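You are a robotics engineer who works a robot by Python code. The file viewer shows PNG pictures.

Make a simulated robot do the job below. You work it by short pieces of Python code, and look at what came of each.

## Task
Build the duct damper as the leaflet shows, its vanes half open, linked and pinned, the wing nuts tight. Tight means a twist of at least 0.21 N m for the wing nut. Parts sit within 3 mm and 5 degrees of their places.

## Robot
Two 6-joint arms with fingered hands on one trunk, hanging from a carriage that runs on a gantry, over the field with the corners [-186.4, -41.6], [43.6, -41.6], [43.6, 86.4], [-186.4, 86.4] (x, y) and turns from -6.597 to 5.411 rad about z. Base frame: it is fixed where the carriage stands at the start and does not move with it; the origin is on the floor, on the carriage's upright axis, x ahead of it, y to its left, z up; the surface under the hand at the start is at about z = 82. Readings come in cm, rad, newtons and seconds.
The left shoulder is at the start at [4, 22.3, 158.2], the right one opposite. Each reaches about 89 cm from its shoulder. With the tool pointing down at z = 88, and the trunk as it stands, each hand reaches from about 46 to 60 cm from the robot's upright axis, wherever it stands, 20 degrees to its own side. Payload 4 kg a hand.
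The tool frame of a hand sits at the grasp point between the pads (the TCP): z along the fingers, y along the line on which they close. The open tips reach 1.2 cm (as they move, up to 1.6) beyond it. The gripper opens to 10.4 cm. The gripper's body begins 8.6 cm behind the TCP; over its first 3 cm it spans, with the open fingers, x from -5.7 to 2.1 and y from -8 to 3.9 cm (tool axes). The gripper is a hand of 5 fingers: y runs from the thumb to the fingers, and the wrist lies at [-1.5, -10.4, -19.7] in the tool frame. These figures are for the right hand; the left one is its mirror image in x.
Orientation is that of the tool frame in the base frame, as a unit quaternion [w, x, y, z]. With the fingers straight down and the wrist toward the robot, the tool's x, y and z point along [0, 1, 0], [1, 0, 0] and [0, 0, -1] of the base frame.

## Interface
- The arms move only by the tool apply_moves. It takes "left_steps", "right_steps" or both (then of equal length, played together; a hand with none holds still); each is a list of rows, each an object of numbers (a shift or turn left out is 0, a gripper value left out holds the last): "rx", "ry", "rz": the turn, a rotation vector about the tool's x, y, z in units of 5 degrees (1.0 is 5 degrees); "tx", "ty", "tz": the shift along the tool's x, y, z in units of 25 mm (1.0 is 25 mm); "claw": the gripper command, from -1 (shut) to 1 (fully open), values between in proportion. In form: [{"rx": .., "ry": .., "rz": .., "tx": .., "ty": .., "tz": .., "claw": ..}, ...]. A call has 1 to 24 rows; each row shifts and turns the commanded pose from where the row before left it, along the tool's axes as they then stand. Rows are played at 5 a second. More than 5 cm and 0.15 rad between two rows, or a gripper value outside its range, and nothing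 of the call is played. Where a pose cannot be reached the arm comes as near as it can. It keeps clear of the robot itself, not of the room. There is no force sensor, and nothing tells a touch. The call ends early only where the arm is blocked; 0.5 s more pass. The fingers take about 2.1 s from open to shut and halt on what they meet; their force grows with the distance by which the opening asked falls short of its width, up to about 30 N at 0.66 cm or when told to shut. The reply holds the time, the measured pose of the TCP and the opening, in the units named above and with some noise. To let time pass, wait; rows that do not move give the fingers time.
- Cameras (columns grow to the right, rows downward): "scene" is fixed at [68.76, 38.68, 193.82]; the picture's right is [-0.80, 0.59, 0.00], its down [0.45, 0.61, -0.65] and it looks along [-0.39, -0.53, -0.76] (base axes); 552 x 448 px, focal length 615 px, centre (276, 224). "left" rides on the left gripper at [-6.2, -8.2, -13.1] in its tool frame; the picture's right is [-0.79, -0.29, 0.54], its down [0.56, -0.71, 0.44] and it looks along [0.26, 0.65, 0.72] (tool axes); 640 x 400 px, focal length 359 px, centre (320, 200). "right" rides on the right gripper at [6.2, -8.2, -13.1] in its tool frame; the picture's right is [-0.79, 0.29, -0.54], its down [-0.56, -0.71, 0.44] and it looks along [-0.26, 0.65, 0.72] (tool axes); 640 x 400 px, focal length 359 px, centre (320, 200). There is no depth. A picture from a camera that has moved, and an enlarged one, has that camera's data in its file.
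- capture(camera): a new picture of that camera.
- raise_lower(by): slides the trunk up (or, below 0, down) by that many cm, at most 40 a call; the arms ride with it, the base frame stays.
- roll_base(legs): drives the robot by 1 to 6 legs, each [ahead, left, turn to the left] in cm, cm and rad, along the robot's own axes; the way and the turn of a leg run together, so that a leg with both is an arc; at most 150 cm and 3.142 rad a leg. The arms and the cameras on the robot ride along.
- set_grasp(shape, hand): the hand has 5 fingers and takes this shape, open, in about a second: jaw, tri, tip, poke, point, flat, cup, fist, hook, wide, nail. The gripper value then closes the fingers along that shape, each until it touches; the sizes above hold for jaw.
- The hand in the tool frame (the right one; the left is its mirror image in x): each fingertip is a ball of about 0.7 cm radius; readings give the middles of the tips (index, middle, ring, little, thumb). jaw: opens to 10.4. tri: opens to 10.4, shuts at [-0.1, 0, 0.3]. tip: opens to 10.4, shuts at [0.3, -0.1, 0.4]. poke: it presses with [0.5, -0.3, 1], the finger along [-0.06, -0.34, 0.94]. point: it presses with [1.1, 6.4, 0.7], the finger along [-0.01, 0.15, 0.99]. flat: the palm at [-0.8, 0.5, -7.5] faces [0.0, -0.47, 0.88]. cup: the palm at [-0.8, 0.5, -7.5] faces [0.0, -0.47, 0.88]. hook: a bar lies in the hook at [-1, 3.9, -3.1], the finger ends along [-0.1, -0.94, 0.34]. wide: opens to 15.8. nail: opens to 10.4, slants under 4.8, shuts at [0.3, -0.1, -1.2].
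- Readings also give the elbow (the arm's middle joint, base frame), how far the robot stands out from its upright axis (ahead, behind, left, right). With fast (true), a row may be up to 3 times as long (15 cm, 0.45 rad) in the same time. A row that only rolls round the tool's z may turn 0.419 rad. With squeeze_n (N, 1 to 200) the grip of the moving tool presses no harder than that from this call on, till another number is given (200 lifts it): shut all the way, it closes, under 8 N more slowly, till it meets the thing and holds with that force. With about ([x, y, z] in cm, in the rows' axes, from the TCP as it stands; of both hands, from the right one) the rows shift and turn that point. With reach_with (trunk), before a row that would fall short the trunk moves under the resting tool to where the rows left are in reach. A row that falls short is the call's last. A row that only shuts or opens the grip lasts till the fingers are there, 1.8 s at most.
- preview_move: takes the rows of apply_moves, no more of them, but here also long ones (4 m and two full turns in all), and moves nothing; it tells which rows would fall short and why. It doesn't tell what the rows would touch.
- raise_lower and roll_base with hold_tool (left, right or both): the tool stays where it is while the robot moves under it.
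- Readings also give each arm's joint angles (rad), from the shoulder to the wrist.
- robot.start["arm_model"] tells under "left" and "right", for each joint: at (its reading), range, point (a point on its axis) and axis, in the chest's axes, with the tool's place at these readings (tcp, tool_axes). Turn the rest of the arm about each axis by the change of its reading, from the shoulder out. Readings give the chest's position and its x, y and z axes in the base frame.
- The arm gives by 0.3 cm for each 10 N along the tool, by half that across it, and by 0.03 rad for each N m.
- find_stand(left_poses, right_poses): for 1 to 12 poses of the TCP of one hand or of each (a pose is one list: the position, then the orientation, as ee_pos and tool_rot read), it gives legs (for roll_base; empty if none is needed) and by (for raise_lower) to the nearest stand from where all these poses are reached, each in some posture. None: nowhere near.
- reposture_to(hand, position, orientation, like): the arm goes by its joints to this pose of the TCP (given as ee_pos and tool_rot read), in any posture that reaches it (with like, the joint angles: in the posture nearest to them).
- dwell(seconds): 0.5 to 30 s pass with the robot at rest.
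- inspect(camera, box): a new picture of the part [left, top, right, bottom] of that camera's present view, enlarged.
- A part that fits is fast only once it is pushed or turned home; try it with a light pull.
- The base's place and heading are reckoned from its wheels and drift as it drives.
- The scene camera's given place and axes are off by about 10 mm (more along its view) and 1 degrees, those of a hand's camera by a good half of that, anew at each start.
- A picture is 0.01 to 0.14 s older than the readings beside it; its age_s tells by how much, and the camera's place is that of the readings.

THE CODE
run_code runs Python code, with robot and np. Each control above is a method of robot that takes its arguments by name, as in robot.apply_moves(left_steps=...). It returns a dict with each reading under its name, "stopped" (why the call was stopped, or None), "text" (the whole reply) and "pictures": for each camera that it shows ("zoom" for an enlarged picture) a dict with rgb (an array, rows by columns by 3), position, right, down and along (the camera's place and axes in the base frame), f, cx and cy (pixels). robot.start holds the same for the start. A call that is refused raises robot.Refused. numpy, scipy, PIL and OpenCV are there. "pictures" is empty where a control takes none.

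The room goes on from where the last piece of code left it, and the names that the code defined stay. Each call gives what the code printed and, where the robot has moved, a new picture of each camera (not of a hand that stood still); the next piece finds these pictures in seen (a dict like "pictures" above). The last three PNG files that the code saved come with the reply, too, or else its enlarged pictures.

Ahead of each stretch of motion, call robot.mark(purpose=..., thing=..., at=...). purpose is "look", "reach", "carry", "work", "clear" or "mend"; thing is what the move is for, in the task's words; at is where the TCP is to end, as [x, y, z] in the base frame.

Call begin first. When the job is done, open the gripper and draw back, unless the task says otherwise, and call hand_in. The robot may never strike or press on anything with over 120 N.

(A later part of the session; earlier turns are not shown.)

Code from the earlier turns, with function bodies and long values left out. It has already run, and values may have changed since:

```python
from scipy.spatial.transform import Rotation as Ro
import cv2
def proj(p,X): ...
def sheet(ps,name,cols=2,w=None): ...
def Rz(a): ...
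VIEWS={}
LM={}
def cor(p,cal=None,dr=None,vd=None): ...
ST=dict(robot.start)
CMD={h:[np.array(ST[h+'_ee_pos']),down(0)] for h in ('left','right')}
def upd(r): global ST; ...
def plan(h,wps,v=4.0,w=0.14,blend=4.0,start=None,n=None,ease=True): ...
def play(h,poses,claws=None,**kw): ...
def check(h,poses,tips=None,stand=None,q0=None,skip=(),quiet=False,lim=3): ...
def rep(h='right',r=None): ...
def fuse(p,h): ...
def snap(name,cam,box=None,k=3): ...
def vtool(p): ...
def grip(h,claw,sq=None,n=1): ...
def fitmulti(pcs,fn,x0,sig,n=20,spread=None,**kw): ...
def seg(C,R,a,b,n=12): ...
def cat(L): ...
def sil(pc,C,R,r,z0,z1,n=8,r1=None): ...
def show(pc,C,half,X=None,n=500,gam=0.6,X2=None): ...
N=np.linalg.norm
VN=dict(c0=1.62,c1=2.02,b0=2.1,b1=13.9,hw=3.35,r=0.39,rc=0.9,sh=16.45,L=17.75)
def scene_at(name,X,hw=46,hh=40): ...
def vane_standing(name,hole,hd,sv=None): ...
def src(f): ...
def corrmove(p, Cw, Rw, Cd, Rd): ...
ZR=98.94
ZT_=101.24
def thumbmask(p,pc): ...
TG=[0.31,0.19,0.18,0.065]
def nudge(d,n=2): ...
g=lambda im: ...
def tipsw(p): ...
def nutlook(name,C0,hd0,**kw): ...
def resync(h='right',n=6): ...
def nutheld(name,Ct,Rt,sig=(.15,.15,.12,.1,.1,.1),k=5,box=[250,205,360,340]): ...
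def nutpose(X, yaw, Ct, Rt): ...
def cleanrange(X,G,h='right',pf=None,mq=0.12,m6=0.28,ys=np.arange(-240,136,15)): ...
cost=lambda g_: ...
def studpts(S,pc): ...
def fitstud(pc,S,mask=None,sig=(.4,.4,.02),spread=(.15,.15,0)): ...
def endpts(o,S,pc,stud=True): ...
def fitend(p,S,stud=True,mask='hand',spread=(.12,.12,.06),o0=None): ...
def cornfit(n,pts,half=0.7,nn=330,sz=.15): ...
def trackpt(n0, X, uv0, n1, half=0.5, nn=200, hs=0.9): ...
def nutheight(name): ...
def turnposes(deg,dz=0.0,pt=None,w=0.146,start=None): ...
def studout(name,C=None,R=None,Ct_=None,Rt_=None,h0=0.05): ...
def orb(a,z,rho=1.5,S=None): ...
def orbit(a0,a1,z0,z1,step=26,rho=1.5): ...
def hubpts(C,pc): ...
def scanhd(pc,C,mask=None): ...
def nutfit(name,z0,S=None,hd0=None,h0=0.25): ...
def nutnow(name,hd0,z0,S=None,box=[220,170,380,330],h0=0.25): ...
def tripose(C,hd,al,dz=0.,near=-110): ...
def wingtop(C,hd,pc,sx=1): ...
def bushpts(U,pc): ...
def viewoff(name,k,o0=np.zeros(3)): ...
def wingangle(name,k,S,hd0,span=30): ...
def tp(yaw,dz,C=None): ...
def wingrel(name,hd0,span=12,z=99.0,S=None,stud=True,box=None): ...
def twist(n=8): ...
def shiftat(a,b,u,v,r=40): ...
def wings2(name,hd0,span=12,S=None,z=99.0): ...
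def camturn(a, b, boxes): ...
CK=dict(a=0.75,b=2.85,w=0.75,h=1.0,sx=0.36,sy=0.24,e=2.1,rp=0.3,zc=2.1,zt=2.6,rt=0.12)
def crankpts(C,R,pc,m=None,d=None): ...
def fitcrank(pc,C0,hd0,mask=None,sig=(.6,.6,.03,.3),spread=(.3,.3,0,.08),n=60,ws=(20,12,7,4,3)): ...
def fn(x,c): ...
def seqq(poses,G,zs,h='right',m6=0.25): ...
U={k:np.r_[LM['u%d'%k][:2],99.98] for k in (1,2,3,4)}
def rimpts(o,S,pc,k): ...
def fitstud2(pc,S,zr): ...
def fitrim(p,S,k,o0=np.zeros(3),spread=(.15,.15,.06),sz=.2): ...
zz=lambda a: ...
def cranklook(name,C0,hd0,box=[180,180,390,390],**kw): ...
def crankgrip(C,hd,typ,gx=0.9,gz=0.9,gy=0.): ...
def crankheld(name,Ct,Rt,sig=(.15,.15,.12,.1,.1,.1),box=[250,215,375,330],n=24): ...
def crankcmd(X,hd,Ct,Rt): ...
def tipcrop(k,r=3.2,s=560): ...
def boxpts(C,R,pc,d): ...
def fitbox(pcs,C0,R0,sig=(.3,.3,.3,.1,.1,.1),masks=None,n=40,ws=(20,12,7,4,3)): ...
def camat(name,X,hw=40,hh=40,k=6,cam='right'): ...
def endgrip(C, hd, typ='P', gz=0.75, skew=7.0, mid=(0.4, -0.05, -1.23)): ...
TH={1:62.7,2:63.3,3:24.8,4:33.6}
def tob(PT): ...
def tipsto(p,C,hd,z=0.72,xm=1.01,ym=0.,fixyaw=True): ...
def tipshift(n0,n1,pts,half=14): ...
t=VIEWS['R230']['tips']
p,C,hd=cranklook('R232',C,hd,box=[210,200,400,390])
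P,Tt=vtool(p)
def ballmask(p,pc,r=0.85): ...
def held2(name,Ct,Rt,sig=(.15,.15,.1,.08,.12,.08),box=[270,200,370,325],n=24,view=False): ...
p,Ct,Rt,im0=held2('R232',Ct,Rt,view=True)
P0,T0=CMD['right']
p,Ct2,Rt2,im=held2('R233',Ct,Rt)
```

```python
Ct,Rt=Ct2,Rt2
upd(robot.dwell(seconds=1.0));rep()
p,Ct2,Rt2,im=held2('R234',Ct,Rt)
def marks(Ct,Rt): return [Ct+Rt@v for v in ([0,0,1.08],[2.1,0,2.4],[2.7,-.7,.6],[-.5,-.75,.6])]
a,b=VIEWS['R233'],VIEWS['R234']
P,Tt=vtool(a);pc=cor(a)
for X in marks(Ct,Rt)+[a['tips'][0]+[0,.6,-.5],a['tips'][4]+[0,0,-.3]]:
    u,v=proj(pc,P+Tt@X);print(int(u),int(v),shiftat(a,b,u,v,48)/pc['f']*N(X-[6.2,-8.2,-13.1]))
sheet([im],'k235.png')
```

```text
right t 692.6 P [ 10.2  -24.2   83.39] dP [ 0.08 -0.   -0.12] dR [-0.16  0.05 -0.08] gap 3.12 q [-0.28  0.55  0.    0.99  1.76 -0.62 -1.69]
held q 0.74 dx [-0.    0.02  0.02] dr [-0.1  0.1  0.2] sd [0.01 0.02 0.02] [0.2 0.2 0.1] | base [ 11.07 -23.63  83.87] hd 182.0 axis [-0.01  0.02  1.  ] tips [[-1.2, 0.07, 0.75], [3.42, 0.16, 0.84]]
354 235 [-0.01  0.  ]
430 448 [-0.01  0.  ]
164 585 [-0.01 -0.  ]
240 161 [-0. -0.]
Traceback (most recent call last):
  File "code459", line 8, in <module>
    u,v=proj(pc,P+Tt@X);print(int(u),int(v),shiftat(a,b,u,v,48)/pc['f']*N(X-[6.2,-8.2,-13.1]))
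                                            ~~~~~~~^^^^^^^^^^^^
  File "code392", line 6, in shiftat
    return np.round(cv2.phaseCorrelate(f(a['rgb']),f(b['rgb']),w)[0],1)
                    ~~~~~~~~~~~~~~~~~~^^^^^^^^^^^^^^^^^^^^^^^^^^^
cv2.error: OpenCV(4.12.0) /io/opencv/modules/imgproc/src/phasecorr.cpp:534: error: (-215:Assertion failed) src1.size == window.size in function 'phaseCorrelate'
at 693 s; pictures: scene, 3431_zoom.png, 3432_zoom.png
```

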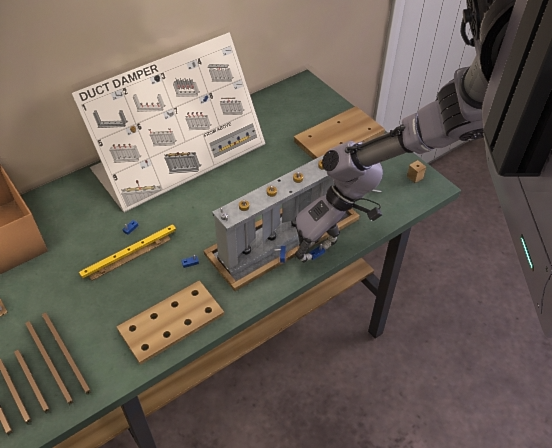

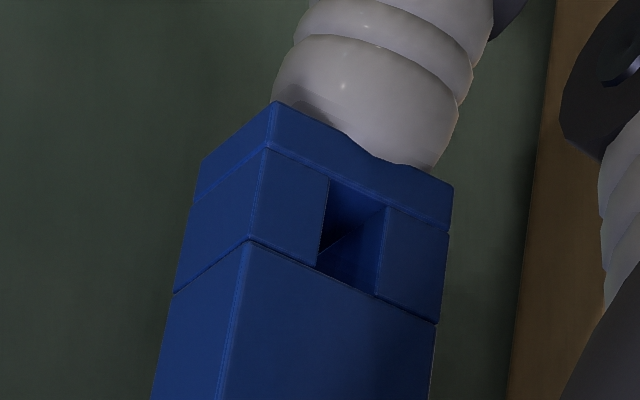

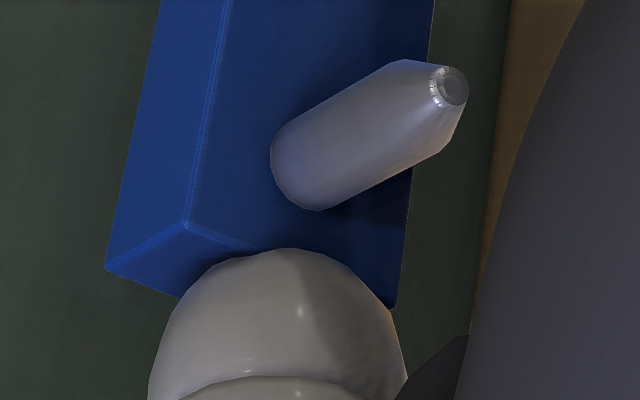

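```python
Ct,Rt=Ct2,Rt2
hd3=TH[3]+180;T3=np.r_[U[3][:2],ZT_]
Ph,Th=crankcmd(T3+Rz(np.radians(hd3))@[0,0.8,0.7],hd3,Ct,Rt);print(Ph)
P0,T0=CMD['right']
ps=plan('right',[(P0+[0,0.8,5],T0),(P0+[-0.5,0.5,17],T0),(np.array([9,-28,104.]),Th),(Ph+[0,0.3,1.8],Th),(Ph,Th)],v=3.0,w=0.1,blend=5)
q=check('right',ps)
Pd,Td=crankcmd(U[3],hd3,Ct,Rt)
ps2=plan('right',[(Pd,Td)],start=(Ph,Th))+turnposes(-125,0,Ct,start=(Pd,Td),w=0.1)
q=check('right',ps2,q0=q)
```

```text
[  8.35 -35.   101.46]
rows 14 ikerr 0.01 maxdq 0.36 qend [-0.41  1.04  0.    1.32  1.95 -0.92 -1.6 ] min|q6| 0.23 margin 0.25(j1) [(1.0, 'shaft3', 'tip0', 13), (1.0, 'toprail', 'palm', 1), (2.0, 'vane3', 'f3', 0), (2.1, 'bush3', 'tip0', 13), (2.5, 'vane2', 'f3', 0)]
rows 25 ikerr 0.01 maxdq 0.36 qend [-0.53  0.5   0.    1.67 -0.27 -1.07  1.69] min|q6| 0.19 margin 0.41(j1) [(-0.1, 'shaft3', 'tip0', 0), (0.1, 'bush3', 'tip0', 0), (0.5, 'shaft4', 'nailj', 3), (1.0, 'bush4', 'nailj', 2), (1.1, 'toprail', 'tip0', 0)]
at 693 s; pictures: none, as the robot has not moved
```

```python
play('right',ps);rep()
p,Ct2,Rt2,im=held2('R235',Ct,Rt,box=[245,195,365,325])
sheet([g(p['rgb']),im],'k236.png')
```

```text
right t 695.9 P [  8.38 -35.04 101.51] dP [ 0.04 -0.03  0.06] dR [ 0.23 -0.15 -0.09] gap 3.09 q [-0.4   1.04  0.    1.31  1.95 -0.93 -1.61]
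held q 0.70 dx [-0.03 -0.06 -0.03] dr [-0.4 -1.4 -0.2] sd [0.01 0.02 0.02] [0.2 0.2 0.1] | base [  8.93 -34.21 102.03] hd 204.9 axis [-0.02  0.02  1.  ] tips [[-1.26, 0.08, 0.71], [3.34, 0.22, 0.8]]
at 696 s; pictures: scene, right, k236.png
```

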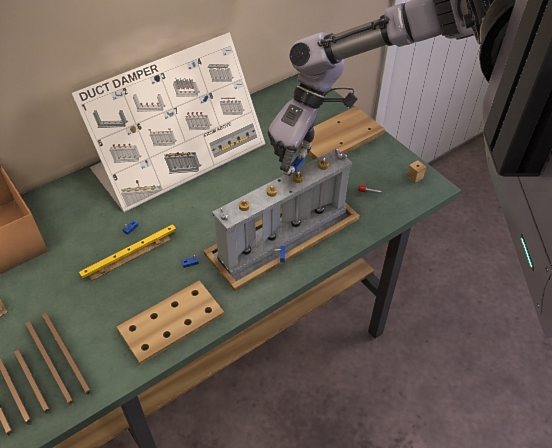

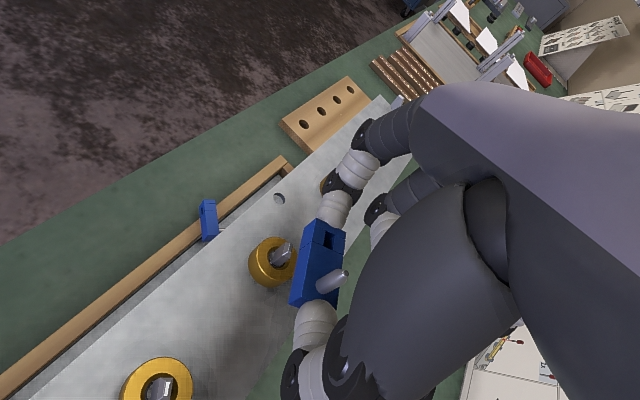

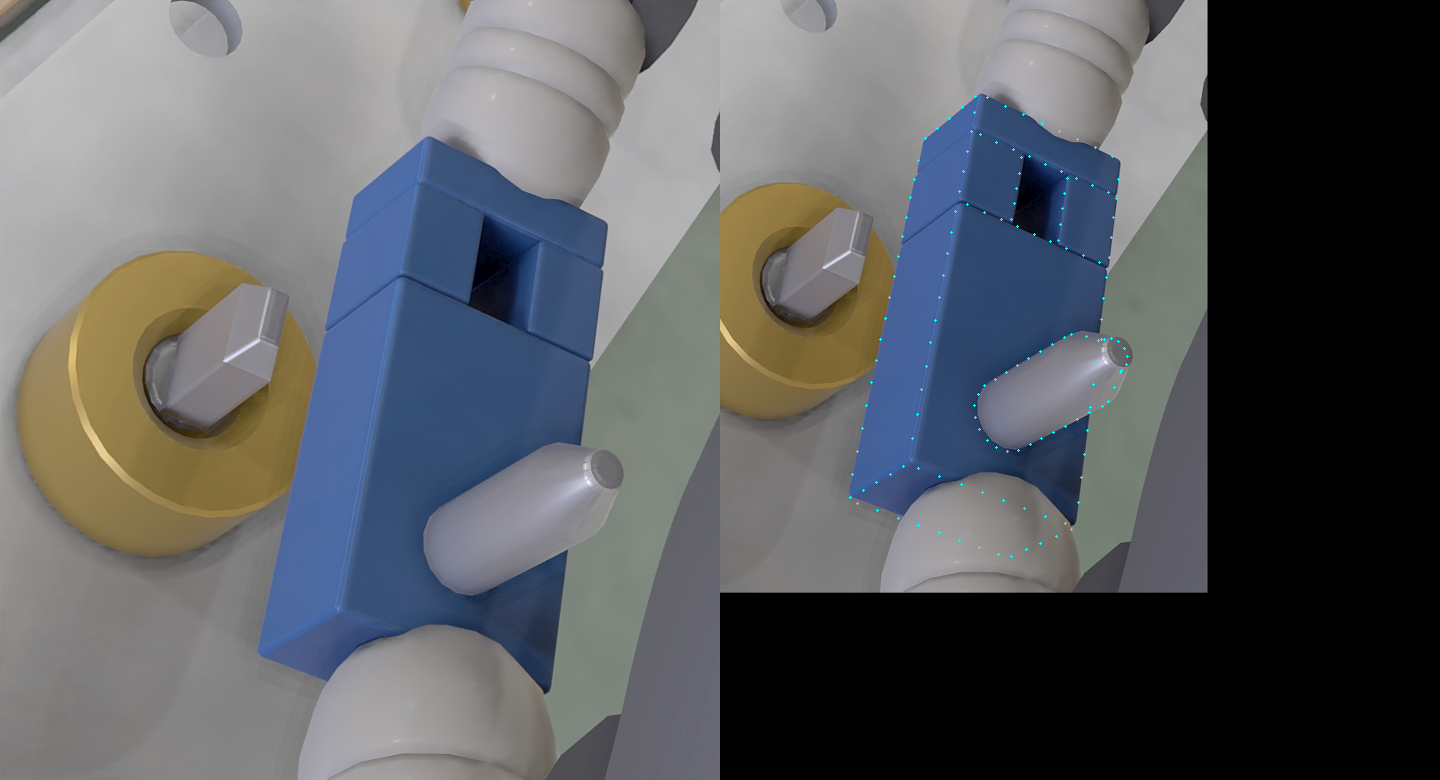

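```python
def hullmask(pc,X,grow=2):
    uv=np.array([proj(pc,x) for x in X],np.float32);H=cv2.convexHull(uv)
    return lambda q:np.array([cv2.pointPolygonTest(H,(float(a),float(b)),True)>-grow for a,b in q])
def crankbox(C,R): return [C+R@[x,y,z] for x in (-CK['a'],CK['b']) for y in (-CK['w'],CK['w']) for z in (0,CK['h'])]
def sel(PT,m): return tuple(a[m] for a in PT)
def uvs(pc,X): return np.array([proj(pc,x) for x in X])
def tangtop(X,hd,pc,d):
    R=Rz(hd);hx,hy,tx,ty=TG;L=[]
    for sx in (-1,1):
        for sy in (-1,1):
            if sx*d[0]>0 or sy*d[1]>0: L+=[seg(X,R,[sx*hx,sy*hy,-1.2],[sx*hx,sy*hy,-0.32],7),seg(X,R,[sx*hx,sy*hy,-0.3],[sx*tx,sy*ty,0],3)]
    L+=[seg(X,R,[-tx,s*ty,0],[tx,s*ty,0],3) for s in (-1,1)]
    for s in (-1,1):
        if s*d[0]>0: L.append(seg(X,R,[s*hx,-hy,-.3],[s*hx,hy,-.3],3))
        if s*d[1]>0: L.append(seg(X,R,[-hx,s*hy,-.3],[hx,s*hy,-.3],4))
    return cat(L)
def fingersc(p,pc):
    t=tipsw(p);P,Tt=vtool(p);cs=[];rs=[]
    for i,sg in ((0,1),(4,-1)):
        for k in np.arange(0,2.3,.4): cs.append(t[i]+Tt@(np.array([0.1,sg*0.95,-0.5])*k));rs.append(0.75+0.1*k)
        for k in np.linspace(0,1,8): cs.append((t[i]+Tt@np.array([.2,sg*2.2,-1.5]))*(1-k)+k*(P+Tt@np.array([.5,-1+sg*3,-8.5])));rs.append(1.2)
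    return np.array(cs),np.array(rs)
def hidden(pc,X,cs,rs):
    d=X-pc['position'];L=np.linalg.norm(d,axis=1);d=d/L[:,None];c=cs-pc['position'];s=d@c.T;dist=np.sqrt(np.maximum((c**2).sum(1)[None]-s**2,0))
    return ((dist<rs[None])&(s<L[:,None]+0.3*rs[None])).any(1)
def dual(name,k,Ct,Rt,th,sname=None,tang=True,sig=(.08,.08,.08,.04,.04,.04),scene=True):
    p=VIEWS[name];pc=cor(p);P,Tt=vtool(p);C0=P+Tt@Ct;R0=Tt@Rt;Ub=np.r_[U[k][:2],ZR];X0=np.r_[U[k][:2],ZT_];cs,rs=fingersc(p,pc);pcs=[pc]
    if scene: pcs.append(cor(VIEWS[sname] if sname in VIEWS else scene_at(sname or 'S'+name[1:],U[k]+[0,0,1],22,22)))
    def parts(x,c,i):
        oh=x[6:9];C=C0+x[:3]-oh;R=Ro.from_rotvec(x[3:6]).as_matrix()@R0;o=oh if i==0 else np.r_[x[9:11],0]
        return [crankpts(C+o,R,c,d=R0.T@(c['position']-C0)),bushpts(Ub+o,c),tangtop(X0+o+np.r_[x[11:13],0],np.radians(th)+x[13],c,Rz(np.radians(th)).T@(c['position']-X0))]
    x0=np.zeros(14);x0[6:9]=viewoff(name,k);x0[9:11]=[-.08,.04]
    keep=[]
    for i,c in enumerate(pcs):
        o=(x0[6:9] if i==0 else np.r_[x0[9:11],0]);sh=o-x0[6:9];hm=hullmask(c,crankbox(C0+sh,R0),3);A=parts(x0,c,i);ms=[~hidden(c,a[0],cs+sh,rs) for a in A]
        for j in (1,2): ms[j]&=~hm(uvs(c,A[j][0]))
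        if not tang: ms[2][:]=False
        keep.append(np.concatenate(ms))
    def fn(x,c):
        i=0 if c is pcs[0] else 1;return sel(cat(parts(x,c,i)),keep[i])
    S=list(sig)+[.3,.3,.08,.2,.2,.07,.07,.1]
    x,q,sd=fitmulti(pcs,fn,x0,S,n=8,spread=np.array(S)*.25,gmin=0.005,ws=(8,5,3,3))
    C=C0+x[:3];R=Ro.from_rotvec(x[3:6]).as_matrix()@R0;X=X0+x[6:9]+np.r_[x[11:13],0];th2=th+np.degrees(x[13])
    print('dual q %.2f'%q,'dC',x[:3],'dr',np.degrees(x[3:6]).round(1),'oh',x[6:9],'os',x[9:11],'tang',x[11:13],'th %.1f'%th2,'| tang tip in crank',R.T@(X-C),'hd %.1f'%(np.degrees(np.arctan2(R[1,0],R[0,0]))%360),'axis',R[:,2].round(3),'tips',((tipsw(p)[[0,4]]-C)@R).round(2).tolist())
    return C,R,X,th2,[show(c,X0+[0,0,.3],3.2,fn(x,c)[0],700) for c in pcs]
Ct,Rt=Ct2,Rt2
C,R,X,th,ims=dual('R235',3,Ct,Rt,TH[3]);sheet(ims,'k237.png')
```

```text
bush q 0.62 [-0.01 -0.02  0.  ]
dual q 0.80 dC [ 0.01 -0.   -0.01] dr [ 0.3  0.2 -0. ] oh [-0.11  0.    0.13] os [-0.09  0.05] tang [-0.   -0.01] th 24.7 | tang tip in crank [ 0.06 -0.92 -0.64] hd 204.9 axis [-0.01  0.01  1.  ] tips [[-1.25, 0.07, 0.73], [3.35, 0.22, 0.81]]
at 696 s; pictures: k237.png
```

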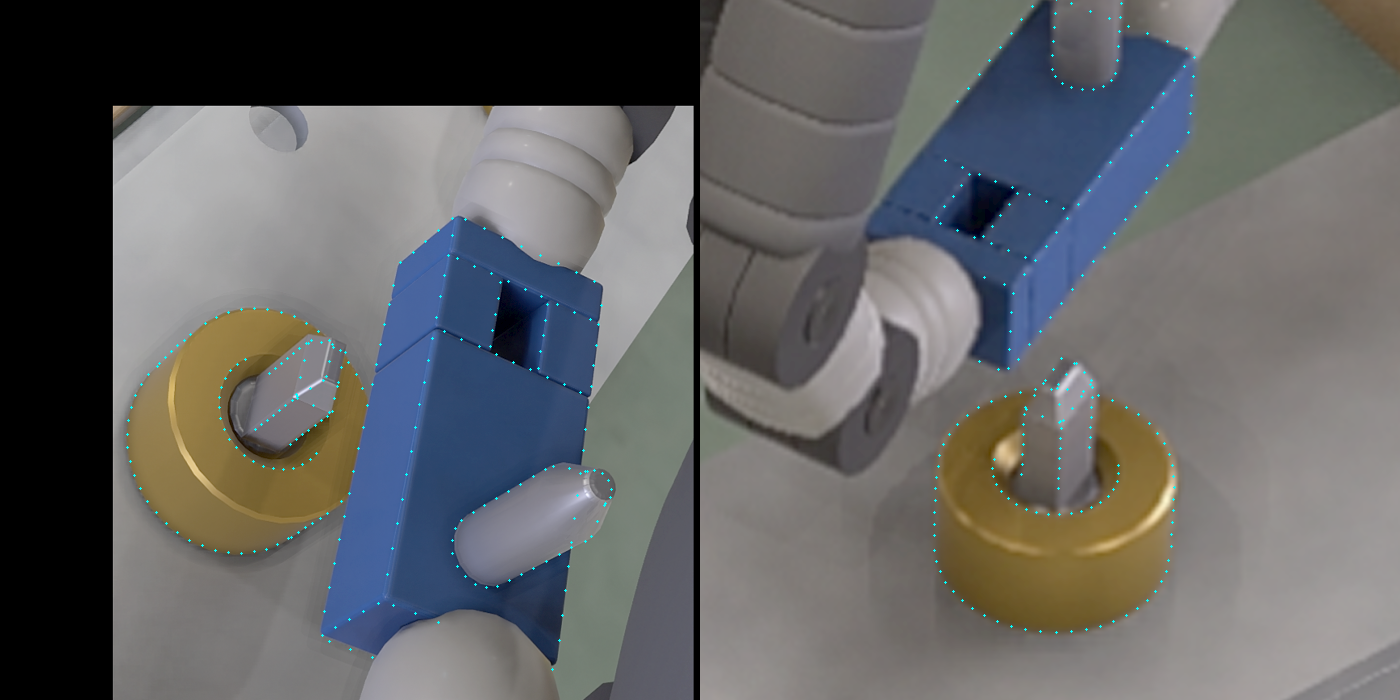

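```python
def overtang(p,C,R,X,hd,dz): return corrmove(p,C,R,X+[0,0,dz],Rz(np.radians(hd)))
Pn,Tn=overtang(p,C,R,X,th+180,0.2)
P0,T0=CMD['right'];play('right',[((P0+Pn)/2+[0,0,0.1],Tn),(Pn,Tn)]);rep()
P,Tt=vtool(p);Ct,Rt=Tt.T@(C-P),Tt.T@R
p=snap('R236','right',[255,195,365,325],6)
C,R,X,th,ims=dual('R236',3,Ct,Rt,TH[3]);sheet(ims,'k238.png')
```

```text
right t 696.7 P [  7.95 -34.17 100.96] dP [ 0.05  0.03 -0.04] dR [-0.26  0.02  0.21] gap 3.09 q [-0.43  1.04  0.    1.33  1.94 -0.92 -1.59]
bush q 0.51 [-0.11 -0.01  0.  ]
dual q 0.84 dC [ 0.01  0.01 -0.01] dr [ 0.7  0.8 -0.4] oh [-0.11 -0.01  0.  ] os [-0.1   0.05] tang [ 0.01 -0.01] th 24.6 | tang tip in crank [ 0.04  0.07 -0.22] hd 204.6 axis [ 0.02 -0.    1.  ] tips [[-1.24, 0.05, 0.74], [3.36, 0.23, 0.8]]
at 697 s; pictures: scene, right, k238.png
```

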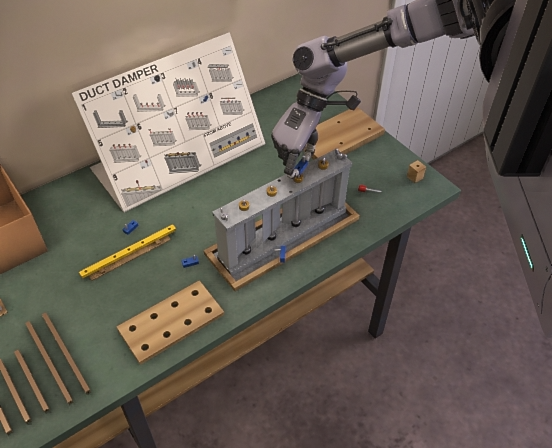

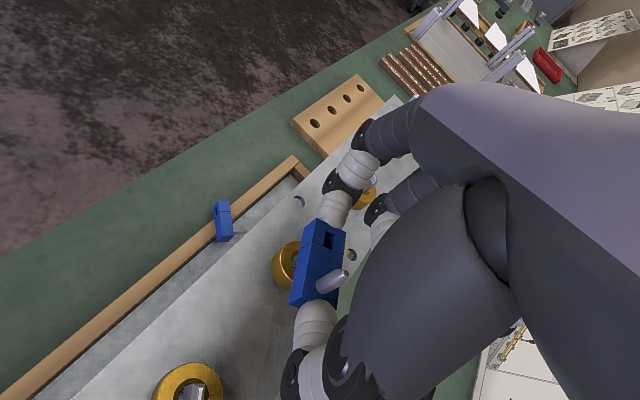

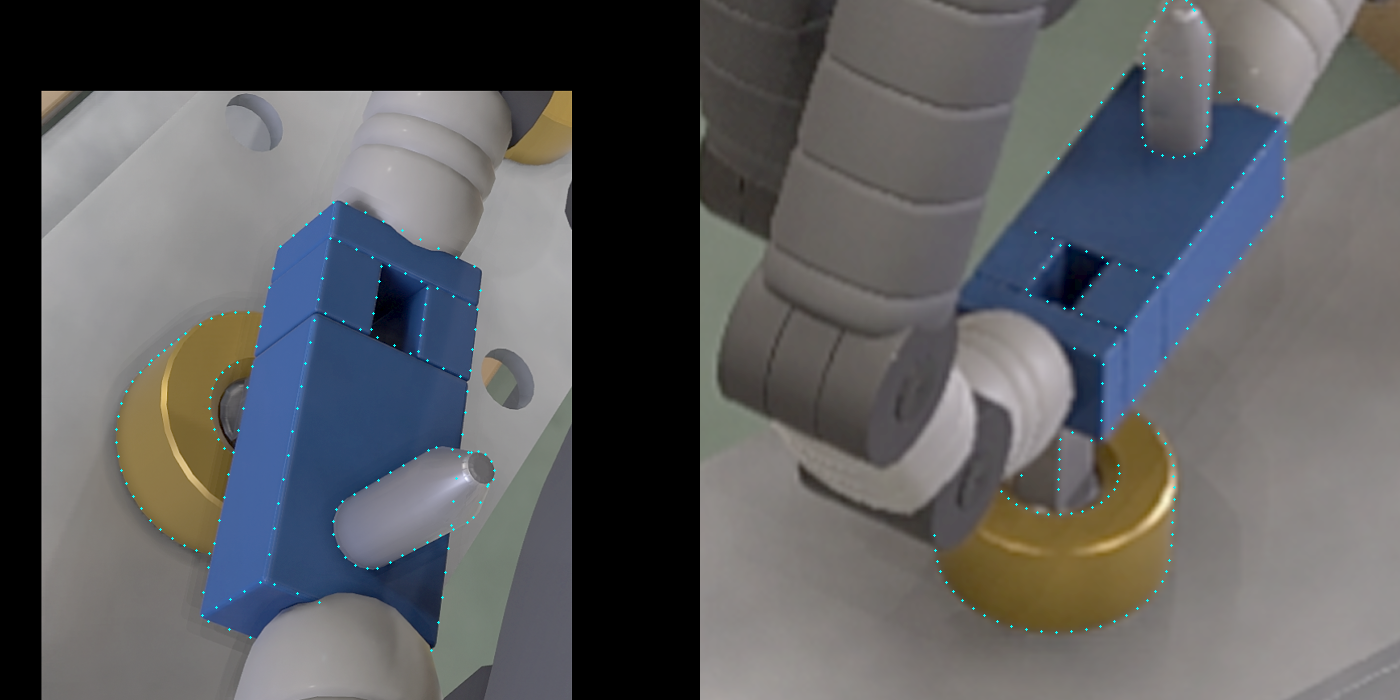

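```python
P,Tt=vtool(p);Ct,Rt=Tt.T@(C-P),Tt.T@R
play('right',[overtang(p,C,R,X,th+180,dz) for dz in (0.0,-0.25,-0.6,-0.95,-1.18)]);rep()
p=snap('R237','right',[255,195,365,325],6)
C,R,X,th,ims=dual('R237',3,Ct,Rt,TH[3],tang=False);sheet(ims,'k239.png')
```

```text
right t 698.0 P [  7.88 -34.36  99.63] dP [-0.02 -0.08  0.04] dR [ 0.07 -0.19  0.17] gap 3.03 q [-0.37  0.98  0.    1.25  1.92 -0.96 -1.65]
bush q 0.41 [-0.09 -0.13  0.  ]
dual q 0.83 dC [ 0.01  0.04 -0.02] dr [ 1.3 -0.2 -1.2] oh [-0.08 -0.13 -0.01] os [-0.08  0.02] tang [0. 0.] th 24.8 | tang tip in crank [-0.08  0.04  1.11] hd 203.4 axis [-0.01 -0.03  1.  ] tips [[-1.23, 0.04, 0.75], [3.4, 0.18, 0.89]]
at 698 s; pictures: scene, right, k239.png
```

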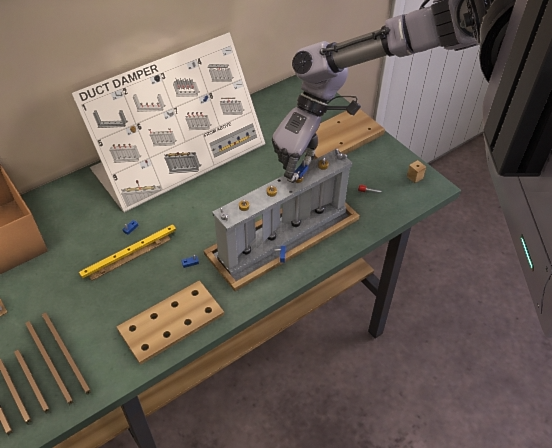

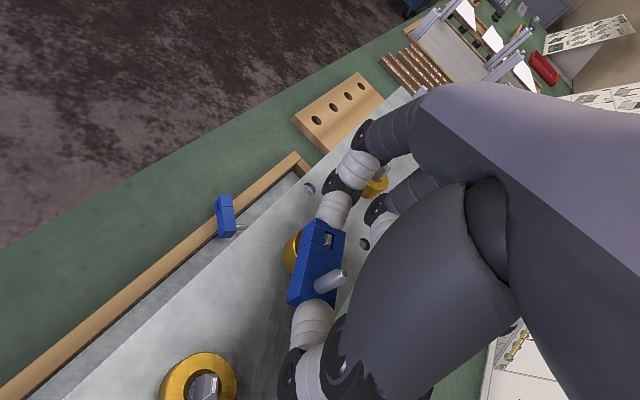

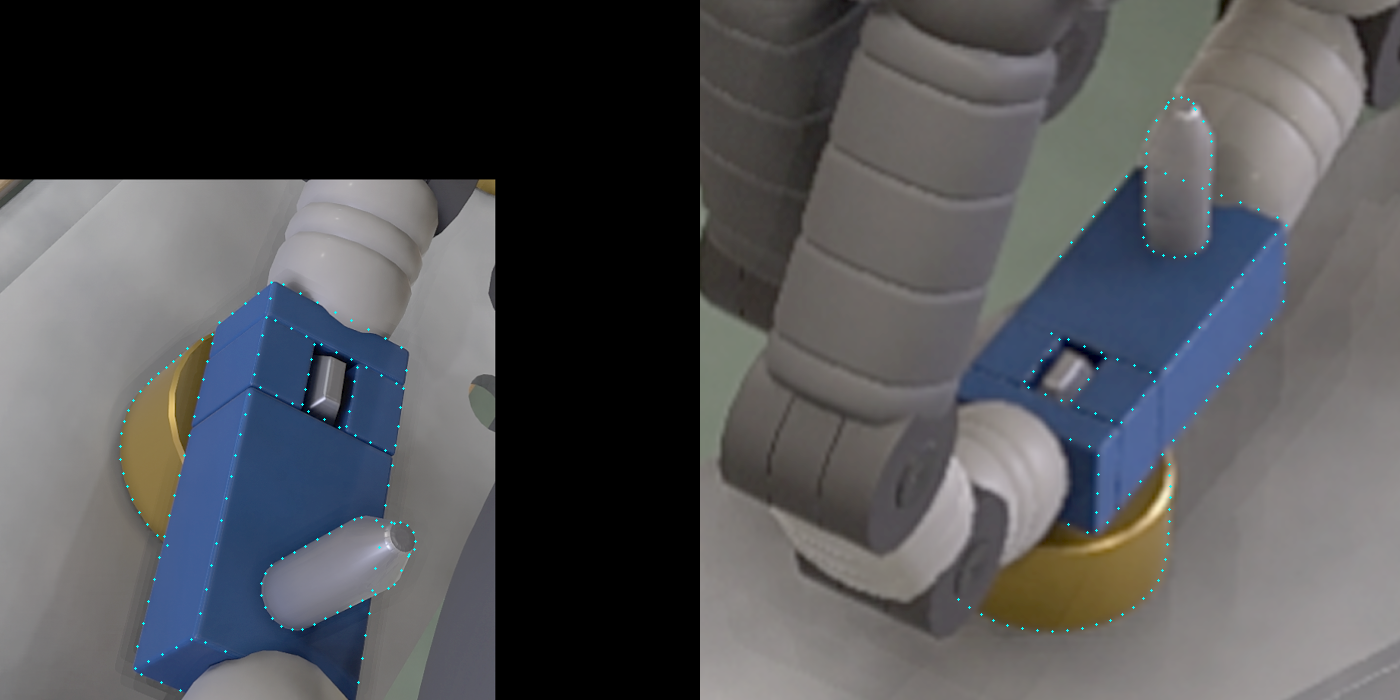

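```python
P,Tt=vtool(p);Ct,Rt=Tt.T@(C-P),Tt.T@R
Pn,Tn=corrmove(p,C,R,np.r_[X[:2],X[2]-1.26-0.12],Rz(np.radians(203.4)));print(Pn-CMD['right'][0])
play('right',[(Pn,Tn)])
robot.mark(purpose='work',thing='turn the crank and its vane to half open',at=[8.9,-32.4,99.4])
Xt=Tt.T@(np.r_[X[:2],C[2]]-P)
ps=turnposes(88-203.4,0.05,Xt,w=0.11);check('right',ps,lim=0)
play('right',ps);rep()
p=snap('R238','right',[255,195,365,325],6)
C,R,X,th,ims=dual('R238',3,Ct,Rt,95,tang=False);
Cv,Rv,im=vane_standing('S238v','h3',50);sheet(ims+[im],'k240.png')
```

```text
[ 0.08 -0.05 -0.24]
rows 20 ikerr 0.01 maxdq 0.38 qend [-0.57  0.54  0.    1.67 -0.25 -0.95  1.59] min|q6| 0.21 margin 0.41(j1) [(-0.1, 'bush3', 'tip0', 0), (-0.1, 'shaft3', 'tip0', 8)]
right t 702.9 P [  8.13 -32.55  99.39] dP [-0.04 -0.07 -0.01] dR [-0.22 -0.12  0.14] gap 3.1 q [-0.57  0.54  0.    1.67 -0.25 -0.95  1.59]
bush q 0.34 [-0.04  0.    0.  ]
dual q 0.56 dC [ 0.04 -0.02  0.04] dr [-1.   0.6  1.4] oh [-0.07 -0.04 -0.  ] os [-0.24  0.01] tang [0. 0.] th 95.0 | tang tip in crank [0.05 0.18 1.35] hd 89.3 axis [0.01 0.02 1.  ] tips [[-1.22, 0.12, 0.69], [3.27, 0.31, 0.78]]
h3 q 0.65 dz 0.04 top off [-0.16 -0.14] hd 52.0
at 703 s; pictures: scene, right, k240.png
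```

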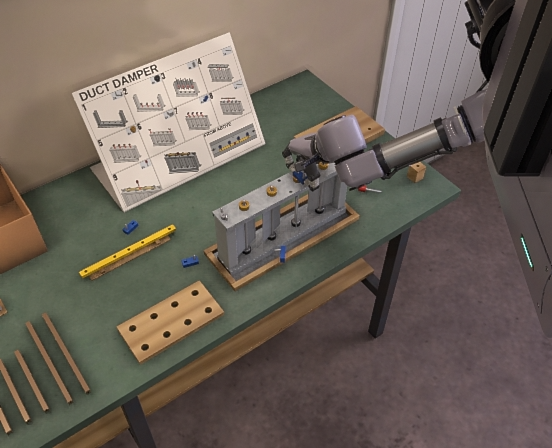

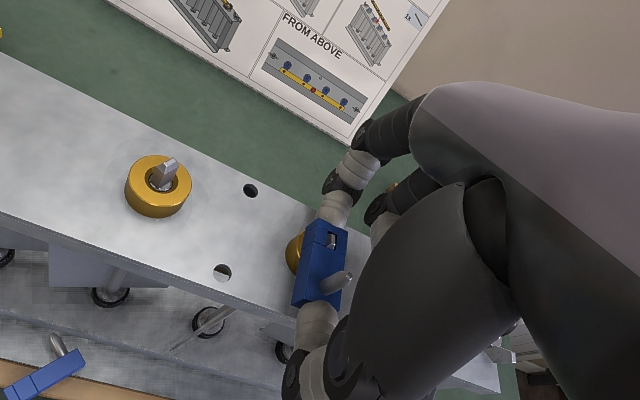

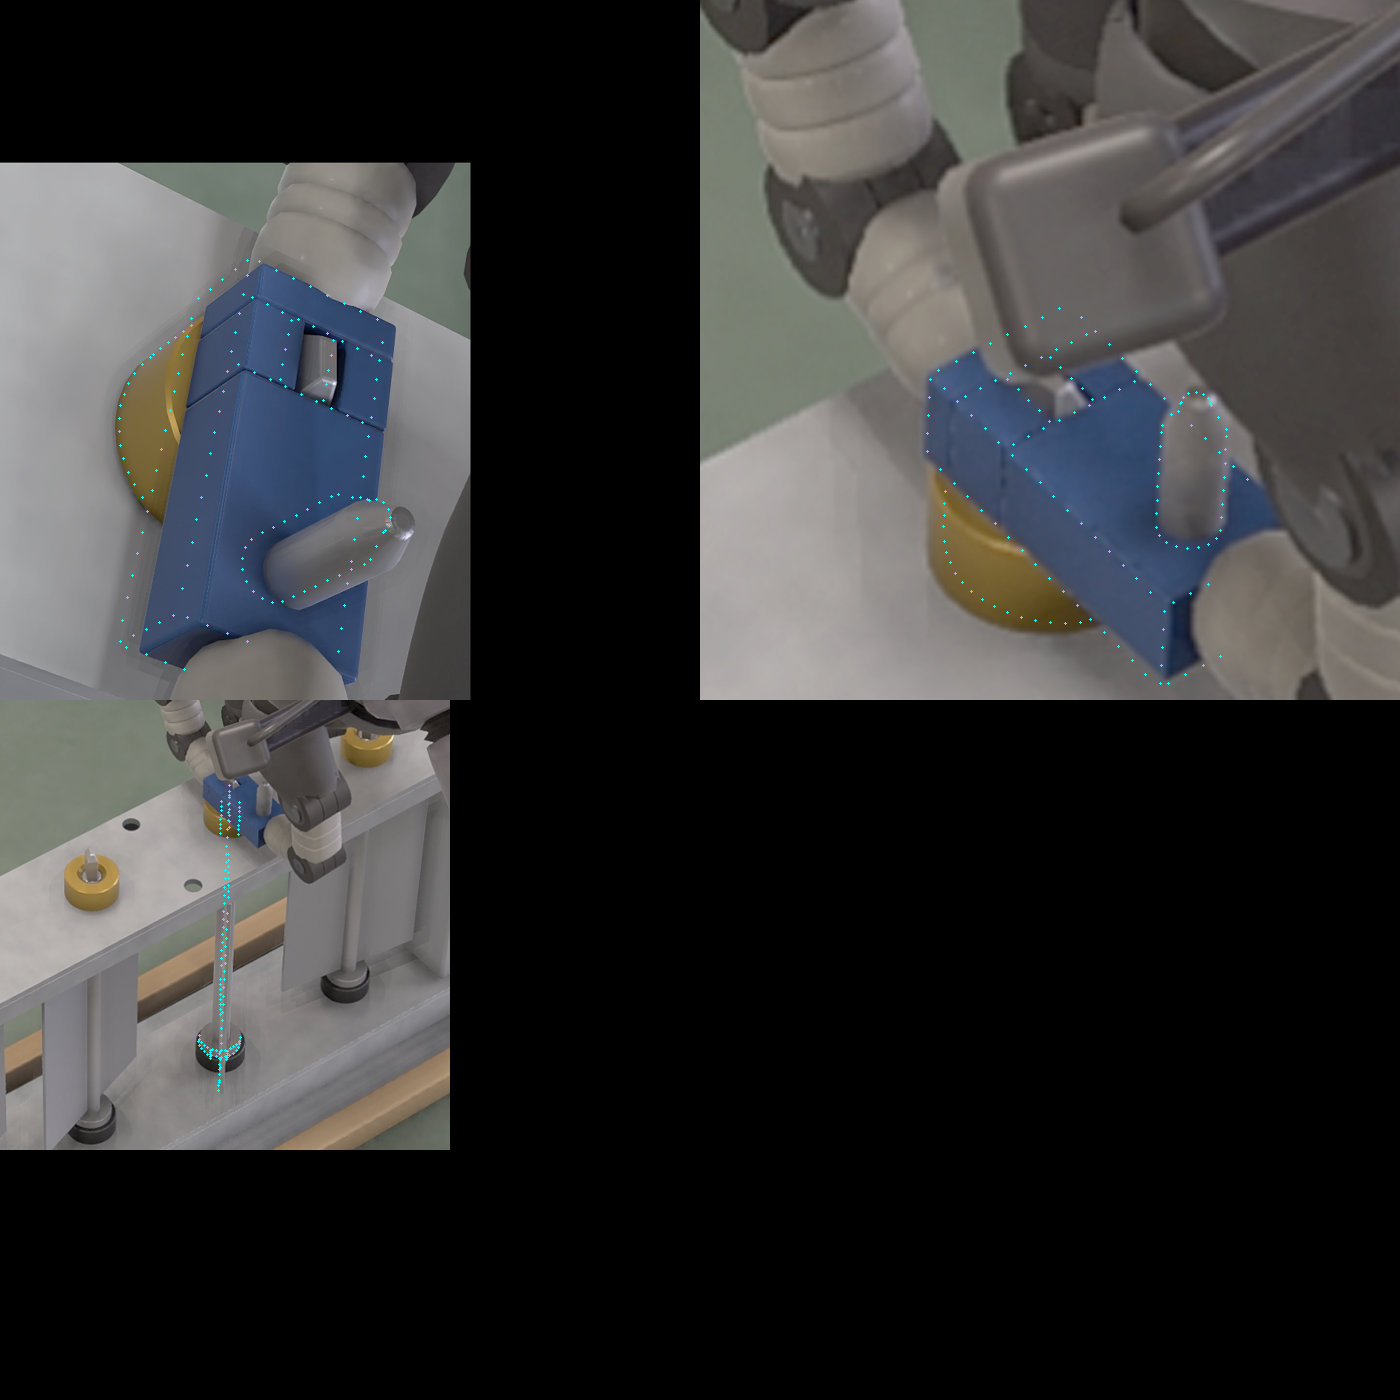

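```python
p,Ct,Rt,im=held2('R238',Ct+[-.12,0,0],Rt,view=True)
pw=snap('R238w','right',[20,180,300,400],3);pc=cor(pw)
def bladefit(pcs,k,hd0,offs=None):
    gk=LM['g%d'%k];C0=np.r_[U[k][:2],gk[2]-VN['c0']];hw=VN['hw']
    def pts(x,c):
        i=[j for j,a in enumerate(pcs) if a is c][0];C=C0+np.r_[x[1+2*i:3+2*i],0];R=Rz(np.radians(hd0)+x[0]);I=np.eye(3);a=np.degrees(np.arctan2(*(c['position']-C)[1::-1]))
        L=[seg(C,R,[s*hw,0,VN['b0']],[s*hw,0,VN['b0']+7],14) for s in (-1,1)]+[seg(C,R,[s*hw,0,VN['b0']],[s*1.0,0,VN['b0']],8) for s in (-1,1)]+sil(c,C,I,.37,3,9,8)
        X=cat(L);return X
    x0=np.zeros(1+2*len(pcs));keep=[]
    for c in pcs:
        X=pts(x0,c)[0];d=c['position']-X;Y=X+d*((98.2-X[:,2])/d[:,2])[:,None];keep.append(~((abs(Y[:,1]+33.4)<3.3)&(Y[:,0]>-5)&(Y[:,0]<29.2)))
    fn=lambda x,c:sel(pts(x,c),keep[[j for j,a in enumerate(pcs) if a is c][0]])
    S=[.2]+[.12]*(2*len(pcs));x,q,sd=fitmulti(pcs,fn,x0,S,n=20,spread=[.06]+[.03]*(2*len(pcs)),gmin=0.004,ws=(8,5,3,2))
    print('blade %d q %.2f hd %.1f sd %.1f'%(k,q,hd0+np.degrees(x[0]),np.degrees(sd[0])),x[1:]);return hd0+np.degrees(x[0]),[show(c,C0+[0,0,4.5],5.5,fn(x,c)[0],600) for c in pcs]
h,ims=bladefit([pc,cor(VIEWS['S238v'])],3,52);sheet([im]+ims,'k241.png')
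```

```text
held q 0.77 dx [ 0.04  0.01 -0.09] dr [-0.5  0.1 -2.6] sd [0.01 0.02 0.02] [0.2 0.2 0.1] | base [  8.59 -33.49  99.94] hd 90.6 axis [-0.    0.01  1.  ] tips [[-1.24, 0.02, 0.66], [3.25, 0.11, 0.71]]
blade 3 q 0.85 hd 52.1 sd 0.2 [-0.02 -0.   -0.02  0.02]
at 703 s; pictures: k241.png
```

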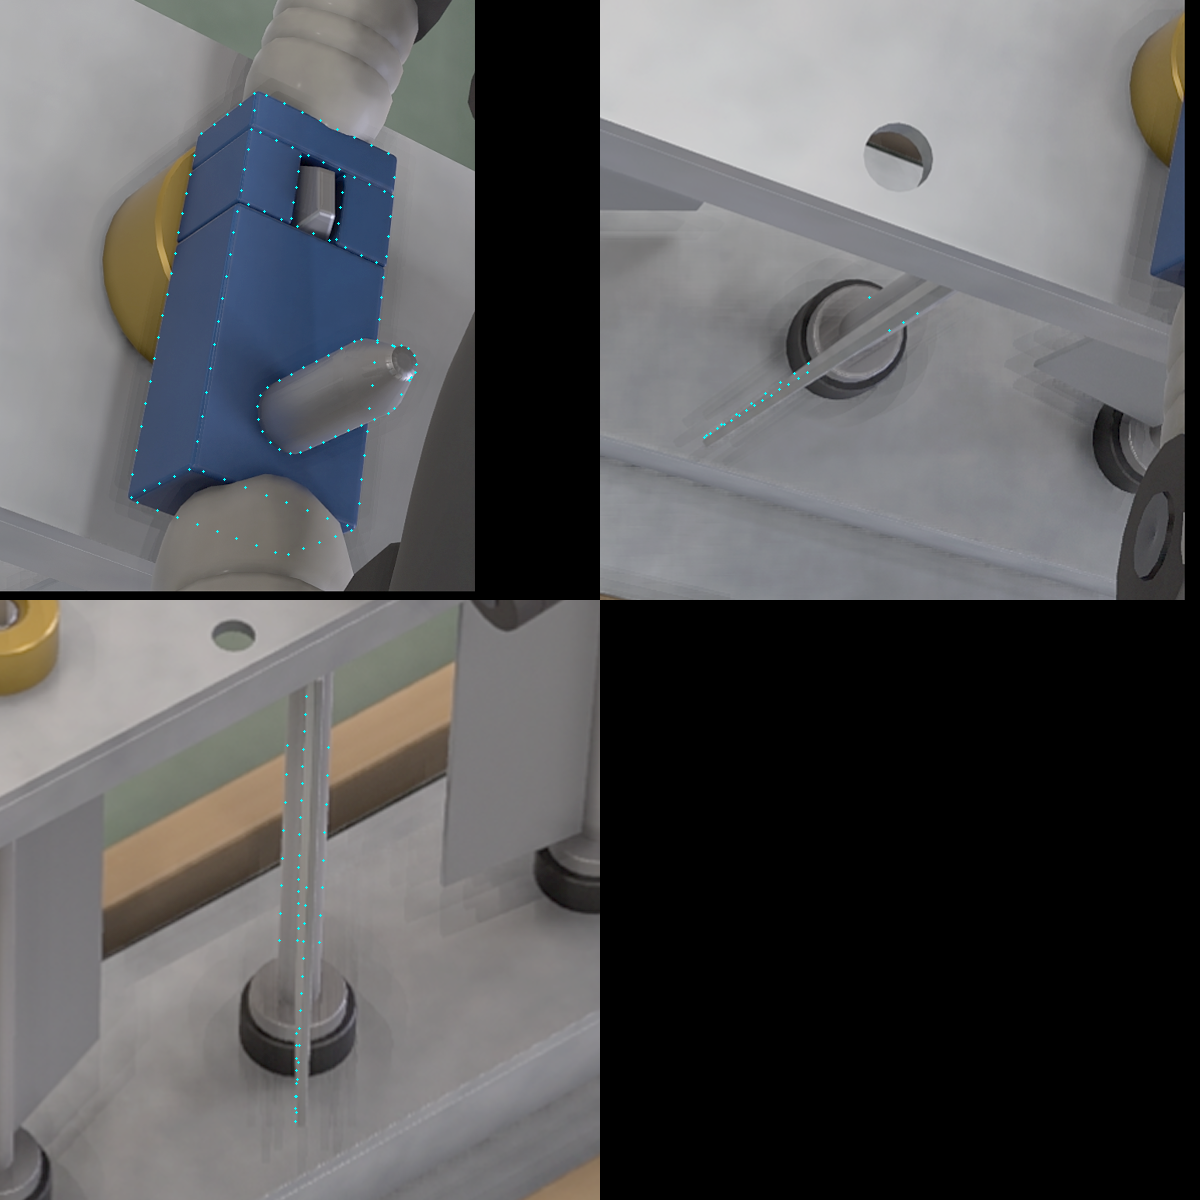

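```python
def bladefit(pcs,k,hd0,t=0.1):
    gk=LM['g%d'%k];C0=np.r_[U[k][:2],gk[2]-VN['c0']];hw=VN['hw']
    def pts(x,c):
        i=[j for j,a in enumerate(pcs) if a is c][0];C=C0+np.r_[x[1+2*i:3+2*i],0];R=Rz(np.radians(hd0)+x[0]);I=np.eye(3);d=Rz(np.radians(hd0)).T@(c['position']-C0);sy=np.sign(d[1]);sx=np.sign(d[0])
        L=[seg(C,R,[sx*hw,s*t,VN['b0']],[sx*hw,s*t,VN['b0']+7],14) for s in (-1,1)]+[seg(C,R,[sx*hw,sy*t,VN['b0']],[sx*1.0,sy*t,VN['b0']],8)]+sil(c,C,I,.37,3,9,8)
        if abs(d[1]/d[0])>.2: L+=[seg(C,R,[-sx*hw,sy*t,VN['b0']],[-sx*hw,sy*t,VN['b0']+7],14),seg(C,R,[-sx*hw,sy*t,VN['b0']],[-sx*1.0,sy*t,VN['b0']],8)]
        return cat(L)
    x0=np.zeros(1+2*len(pcs));keep=[]
    for c in pcs:
        X=pts(x0,c)[0];d=c['position']-X;Y=X+d*((98.2-X[:,2])/d[:,2])[:,None];keep.append(~((abs(Y[:,1]+33.4)<3.3)&(Y[:,0]>-5)&(Y[:,0]<29.2)))
    fn=lambda x,c:sel(pts(x,c),keep[[j for j,a in enumerate(pcs) if a is c][0]])
    S=[.2]+[.12]*(2*len(pcs));x,q,sd=fitmulti(pcs,fn,x0,S,n=30,spread=[.06]+[.03]*(2*len(pcs)),gmin=0.004,ws=(8,5,3,2))
    print('blade %d q %.2f hd %.1f sd %.1f'%(k,q,hd0+np.degrees(x[0]),np.degrees(sd[0])),x[1:]);return hd0+np.degrees(x[0]),[show(c,C0+[0,0,4.5],5.5,fn(x,c)[0],600) for c in pcs]
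h,ims0=bladefit([pc,cor(VIEWS['S238v'])],3,53.5)
assert 52<h<55.5
a=turnposes(45-h,0,Ct,w=0.07);b=turnposes(h-45-0.6,0,Ct,w=0.09,start=a[-1]);print(len(a),len(b))
play('right',a+[a[-1]]+b);rep()
p,Ct,Rt,im=held2('R239',Ct,Rt)
pw=snap('R239w','right',[20,180,300,400],3);sv=scene_at('S239v',LM['g3']+[0,0,7],46,46)
h,ims=bladefit([cor(pw),cor(sv)],3,45);sheet([im]+ims,'k242.png')
```

```text
blade 3 q 0.79 hd 53.3 sd 0.4 [ 0.01  0.   -0.04  0.03]
4 3
right t 704.7 P [  8.2  -32.56  99.43] dP [ 0.02 -0.08  0.04] dR [-0.5  -0.15 -0.23] gap 3.13 q [-0.57  0.54  0.    1.66 -0.26 -0.96  1.6 ]
held q 0.74 dx [0.03 0.04 0.01] dr [ 0.8 -0.2  1.6] sd [0.01 0.02 0.02] [0.2 0.2 0.1] | base [  8.67 -33.55  99.98] hd 88.1 axis [-0. -0.  1.] tips [[-1.19, 0.01, 0.68], [3.37, 0.06, 0.68]]
blade 3 q 0.84 hd 44.0 sd 0.4 [-0.04  0.05 -0.06  0.04]
at 705 s; pictures: scene, k242.png
```

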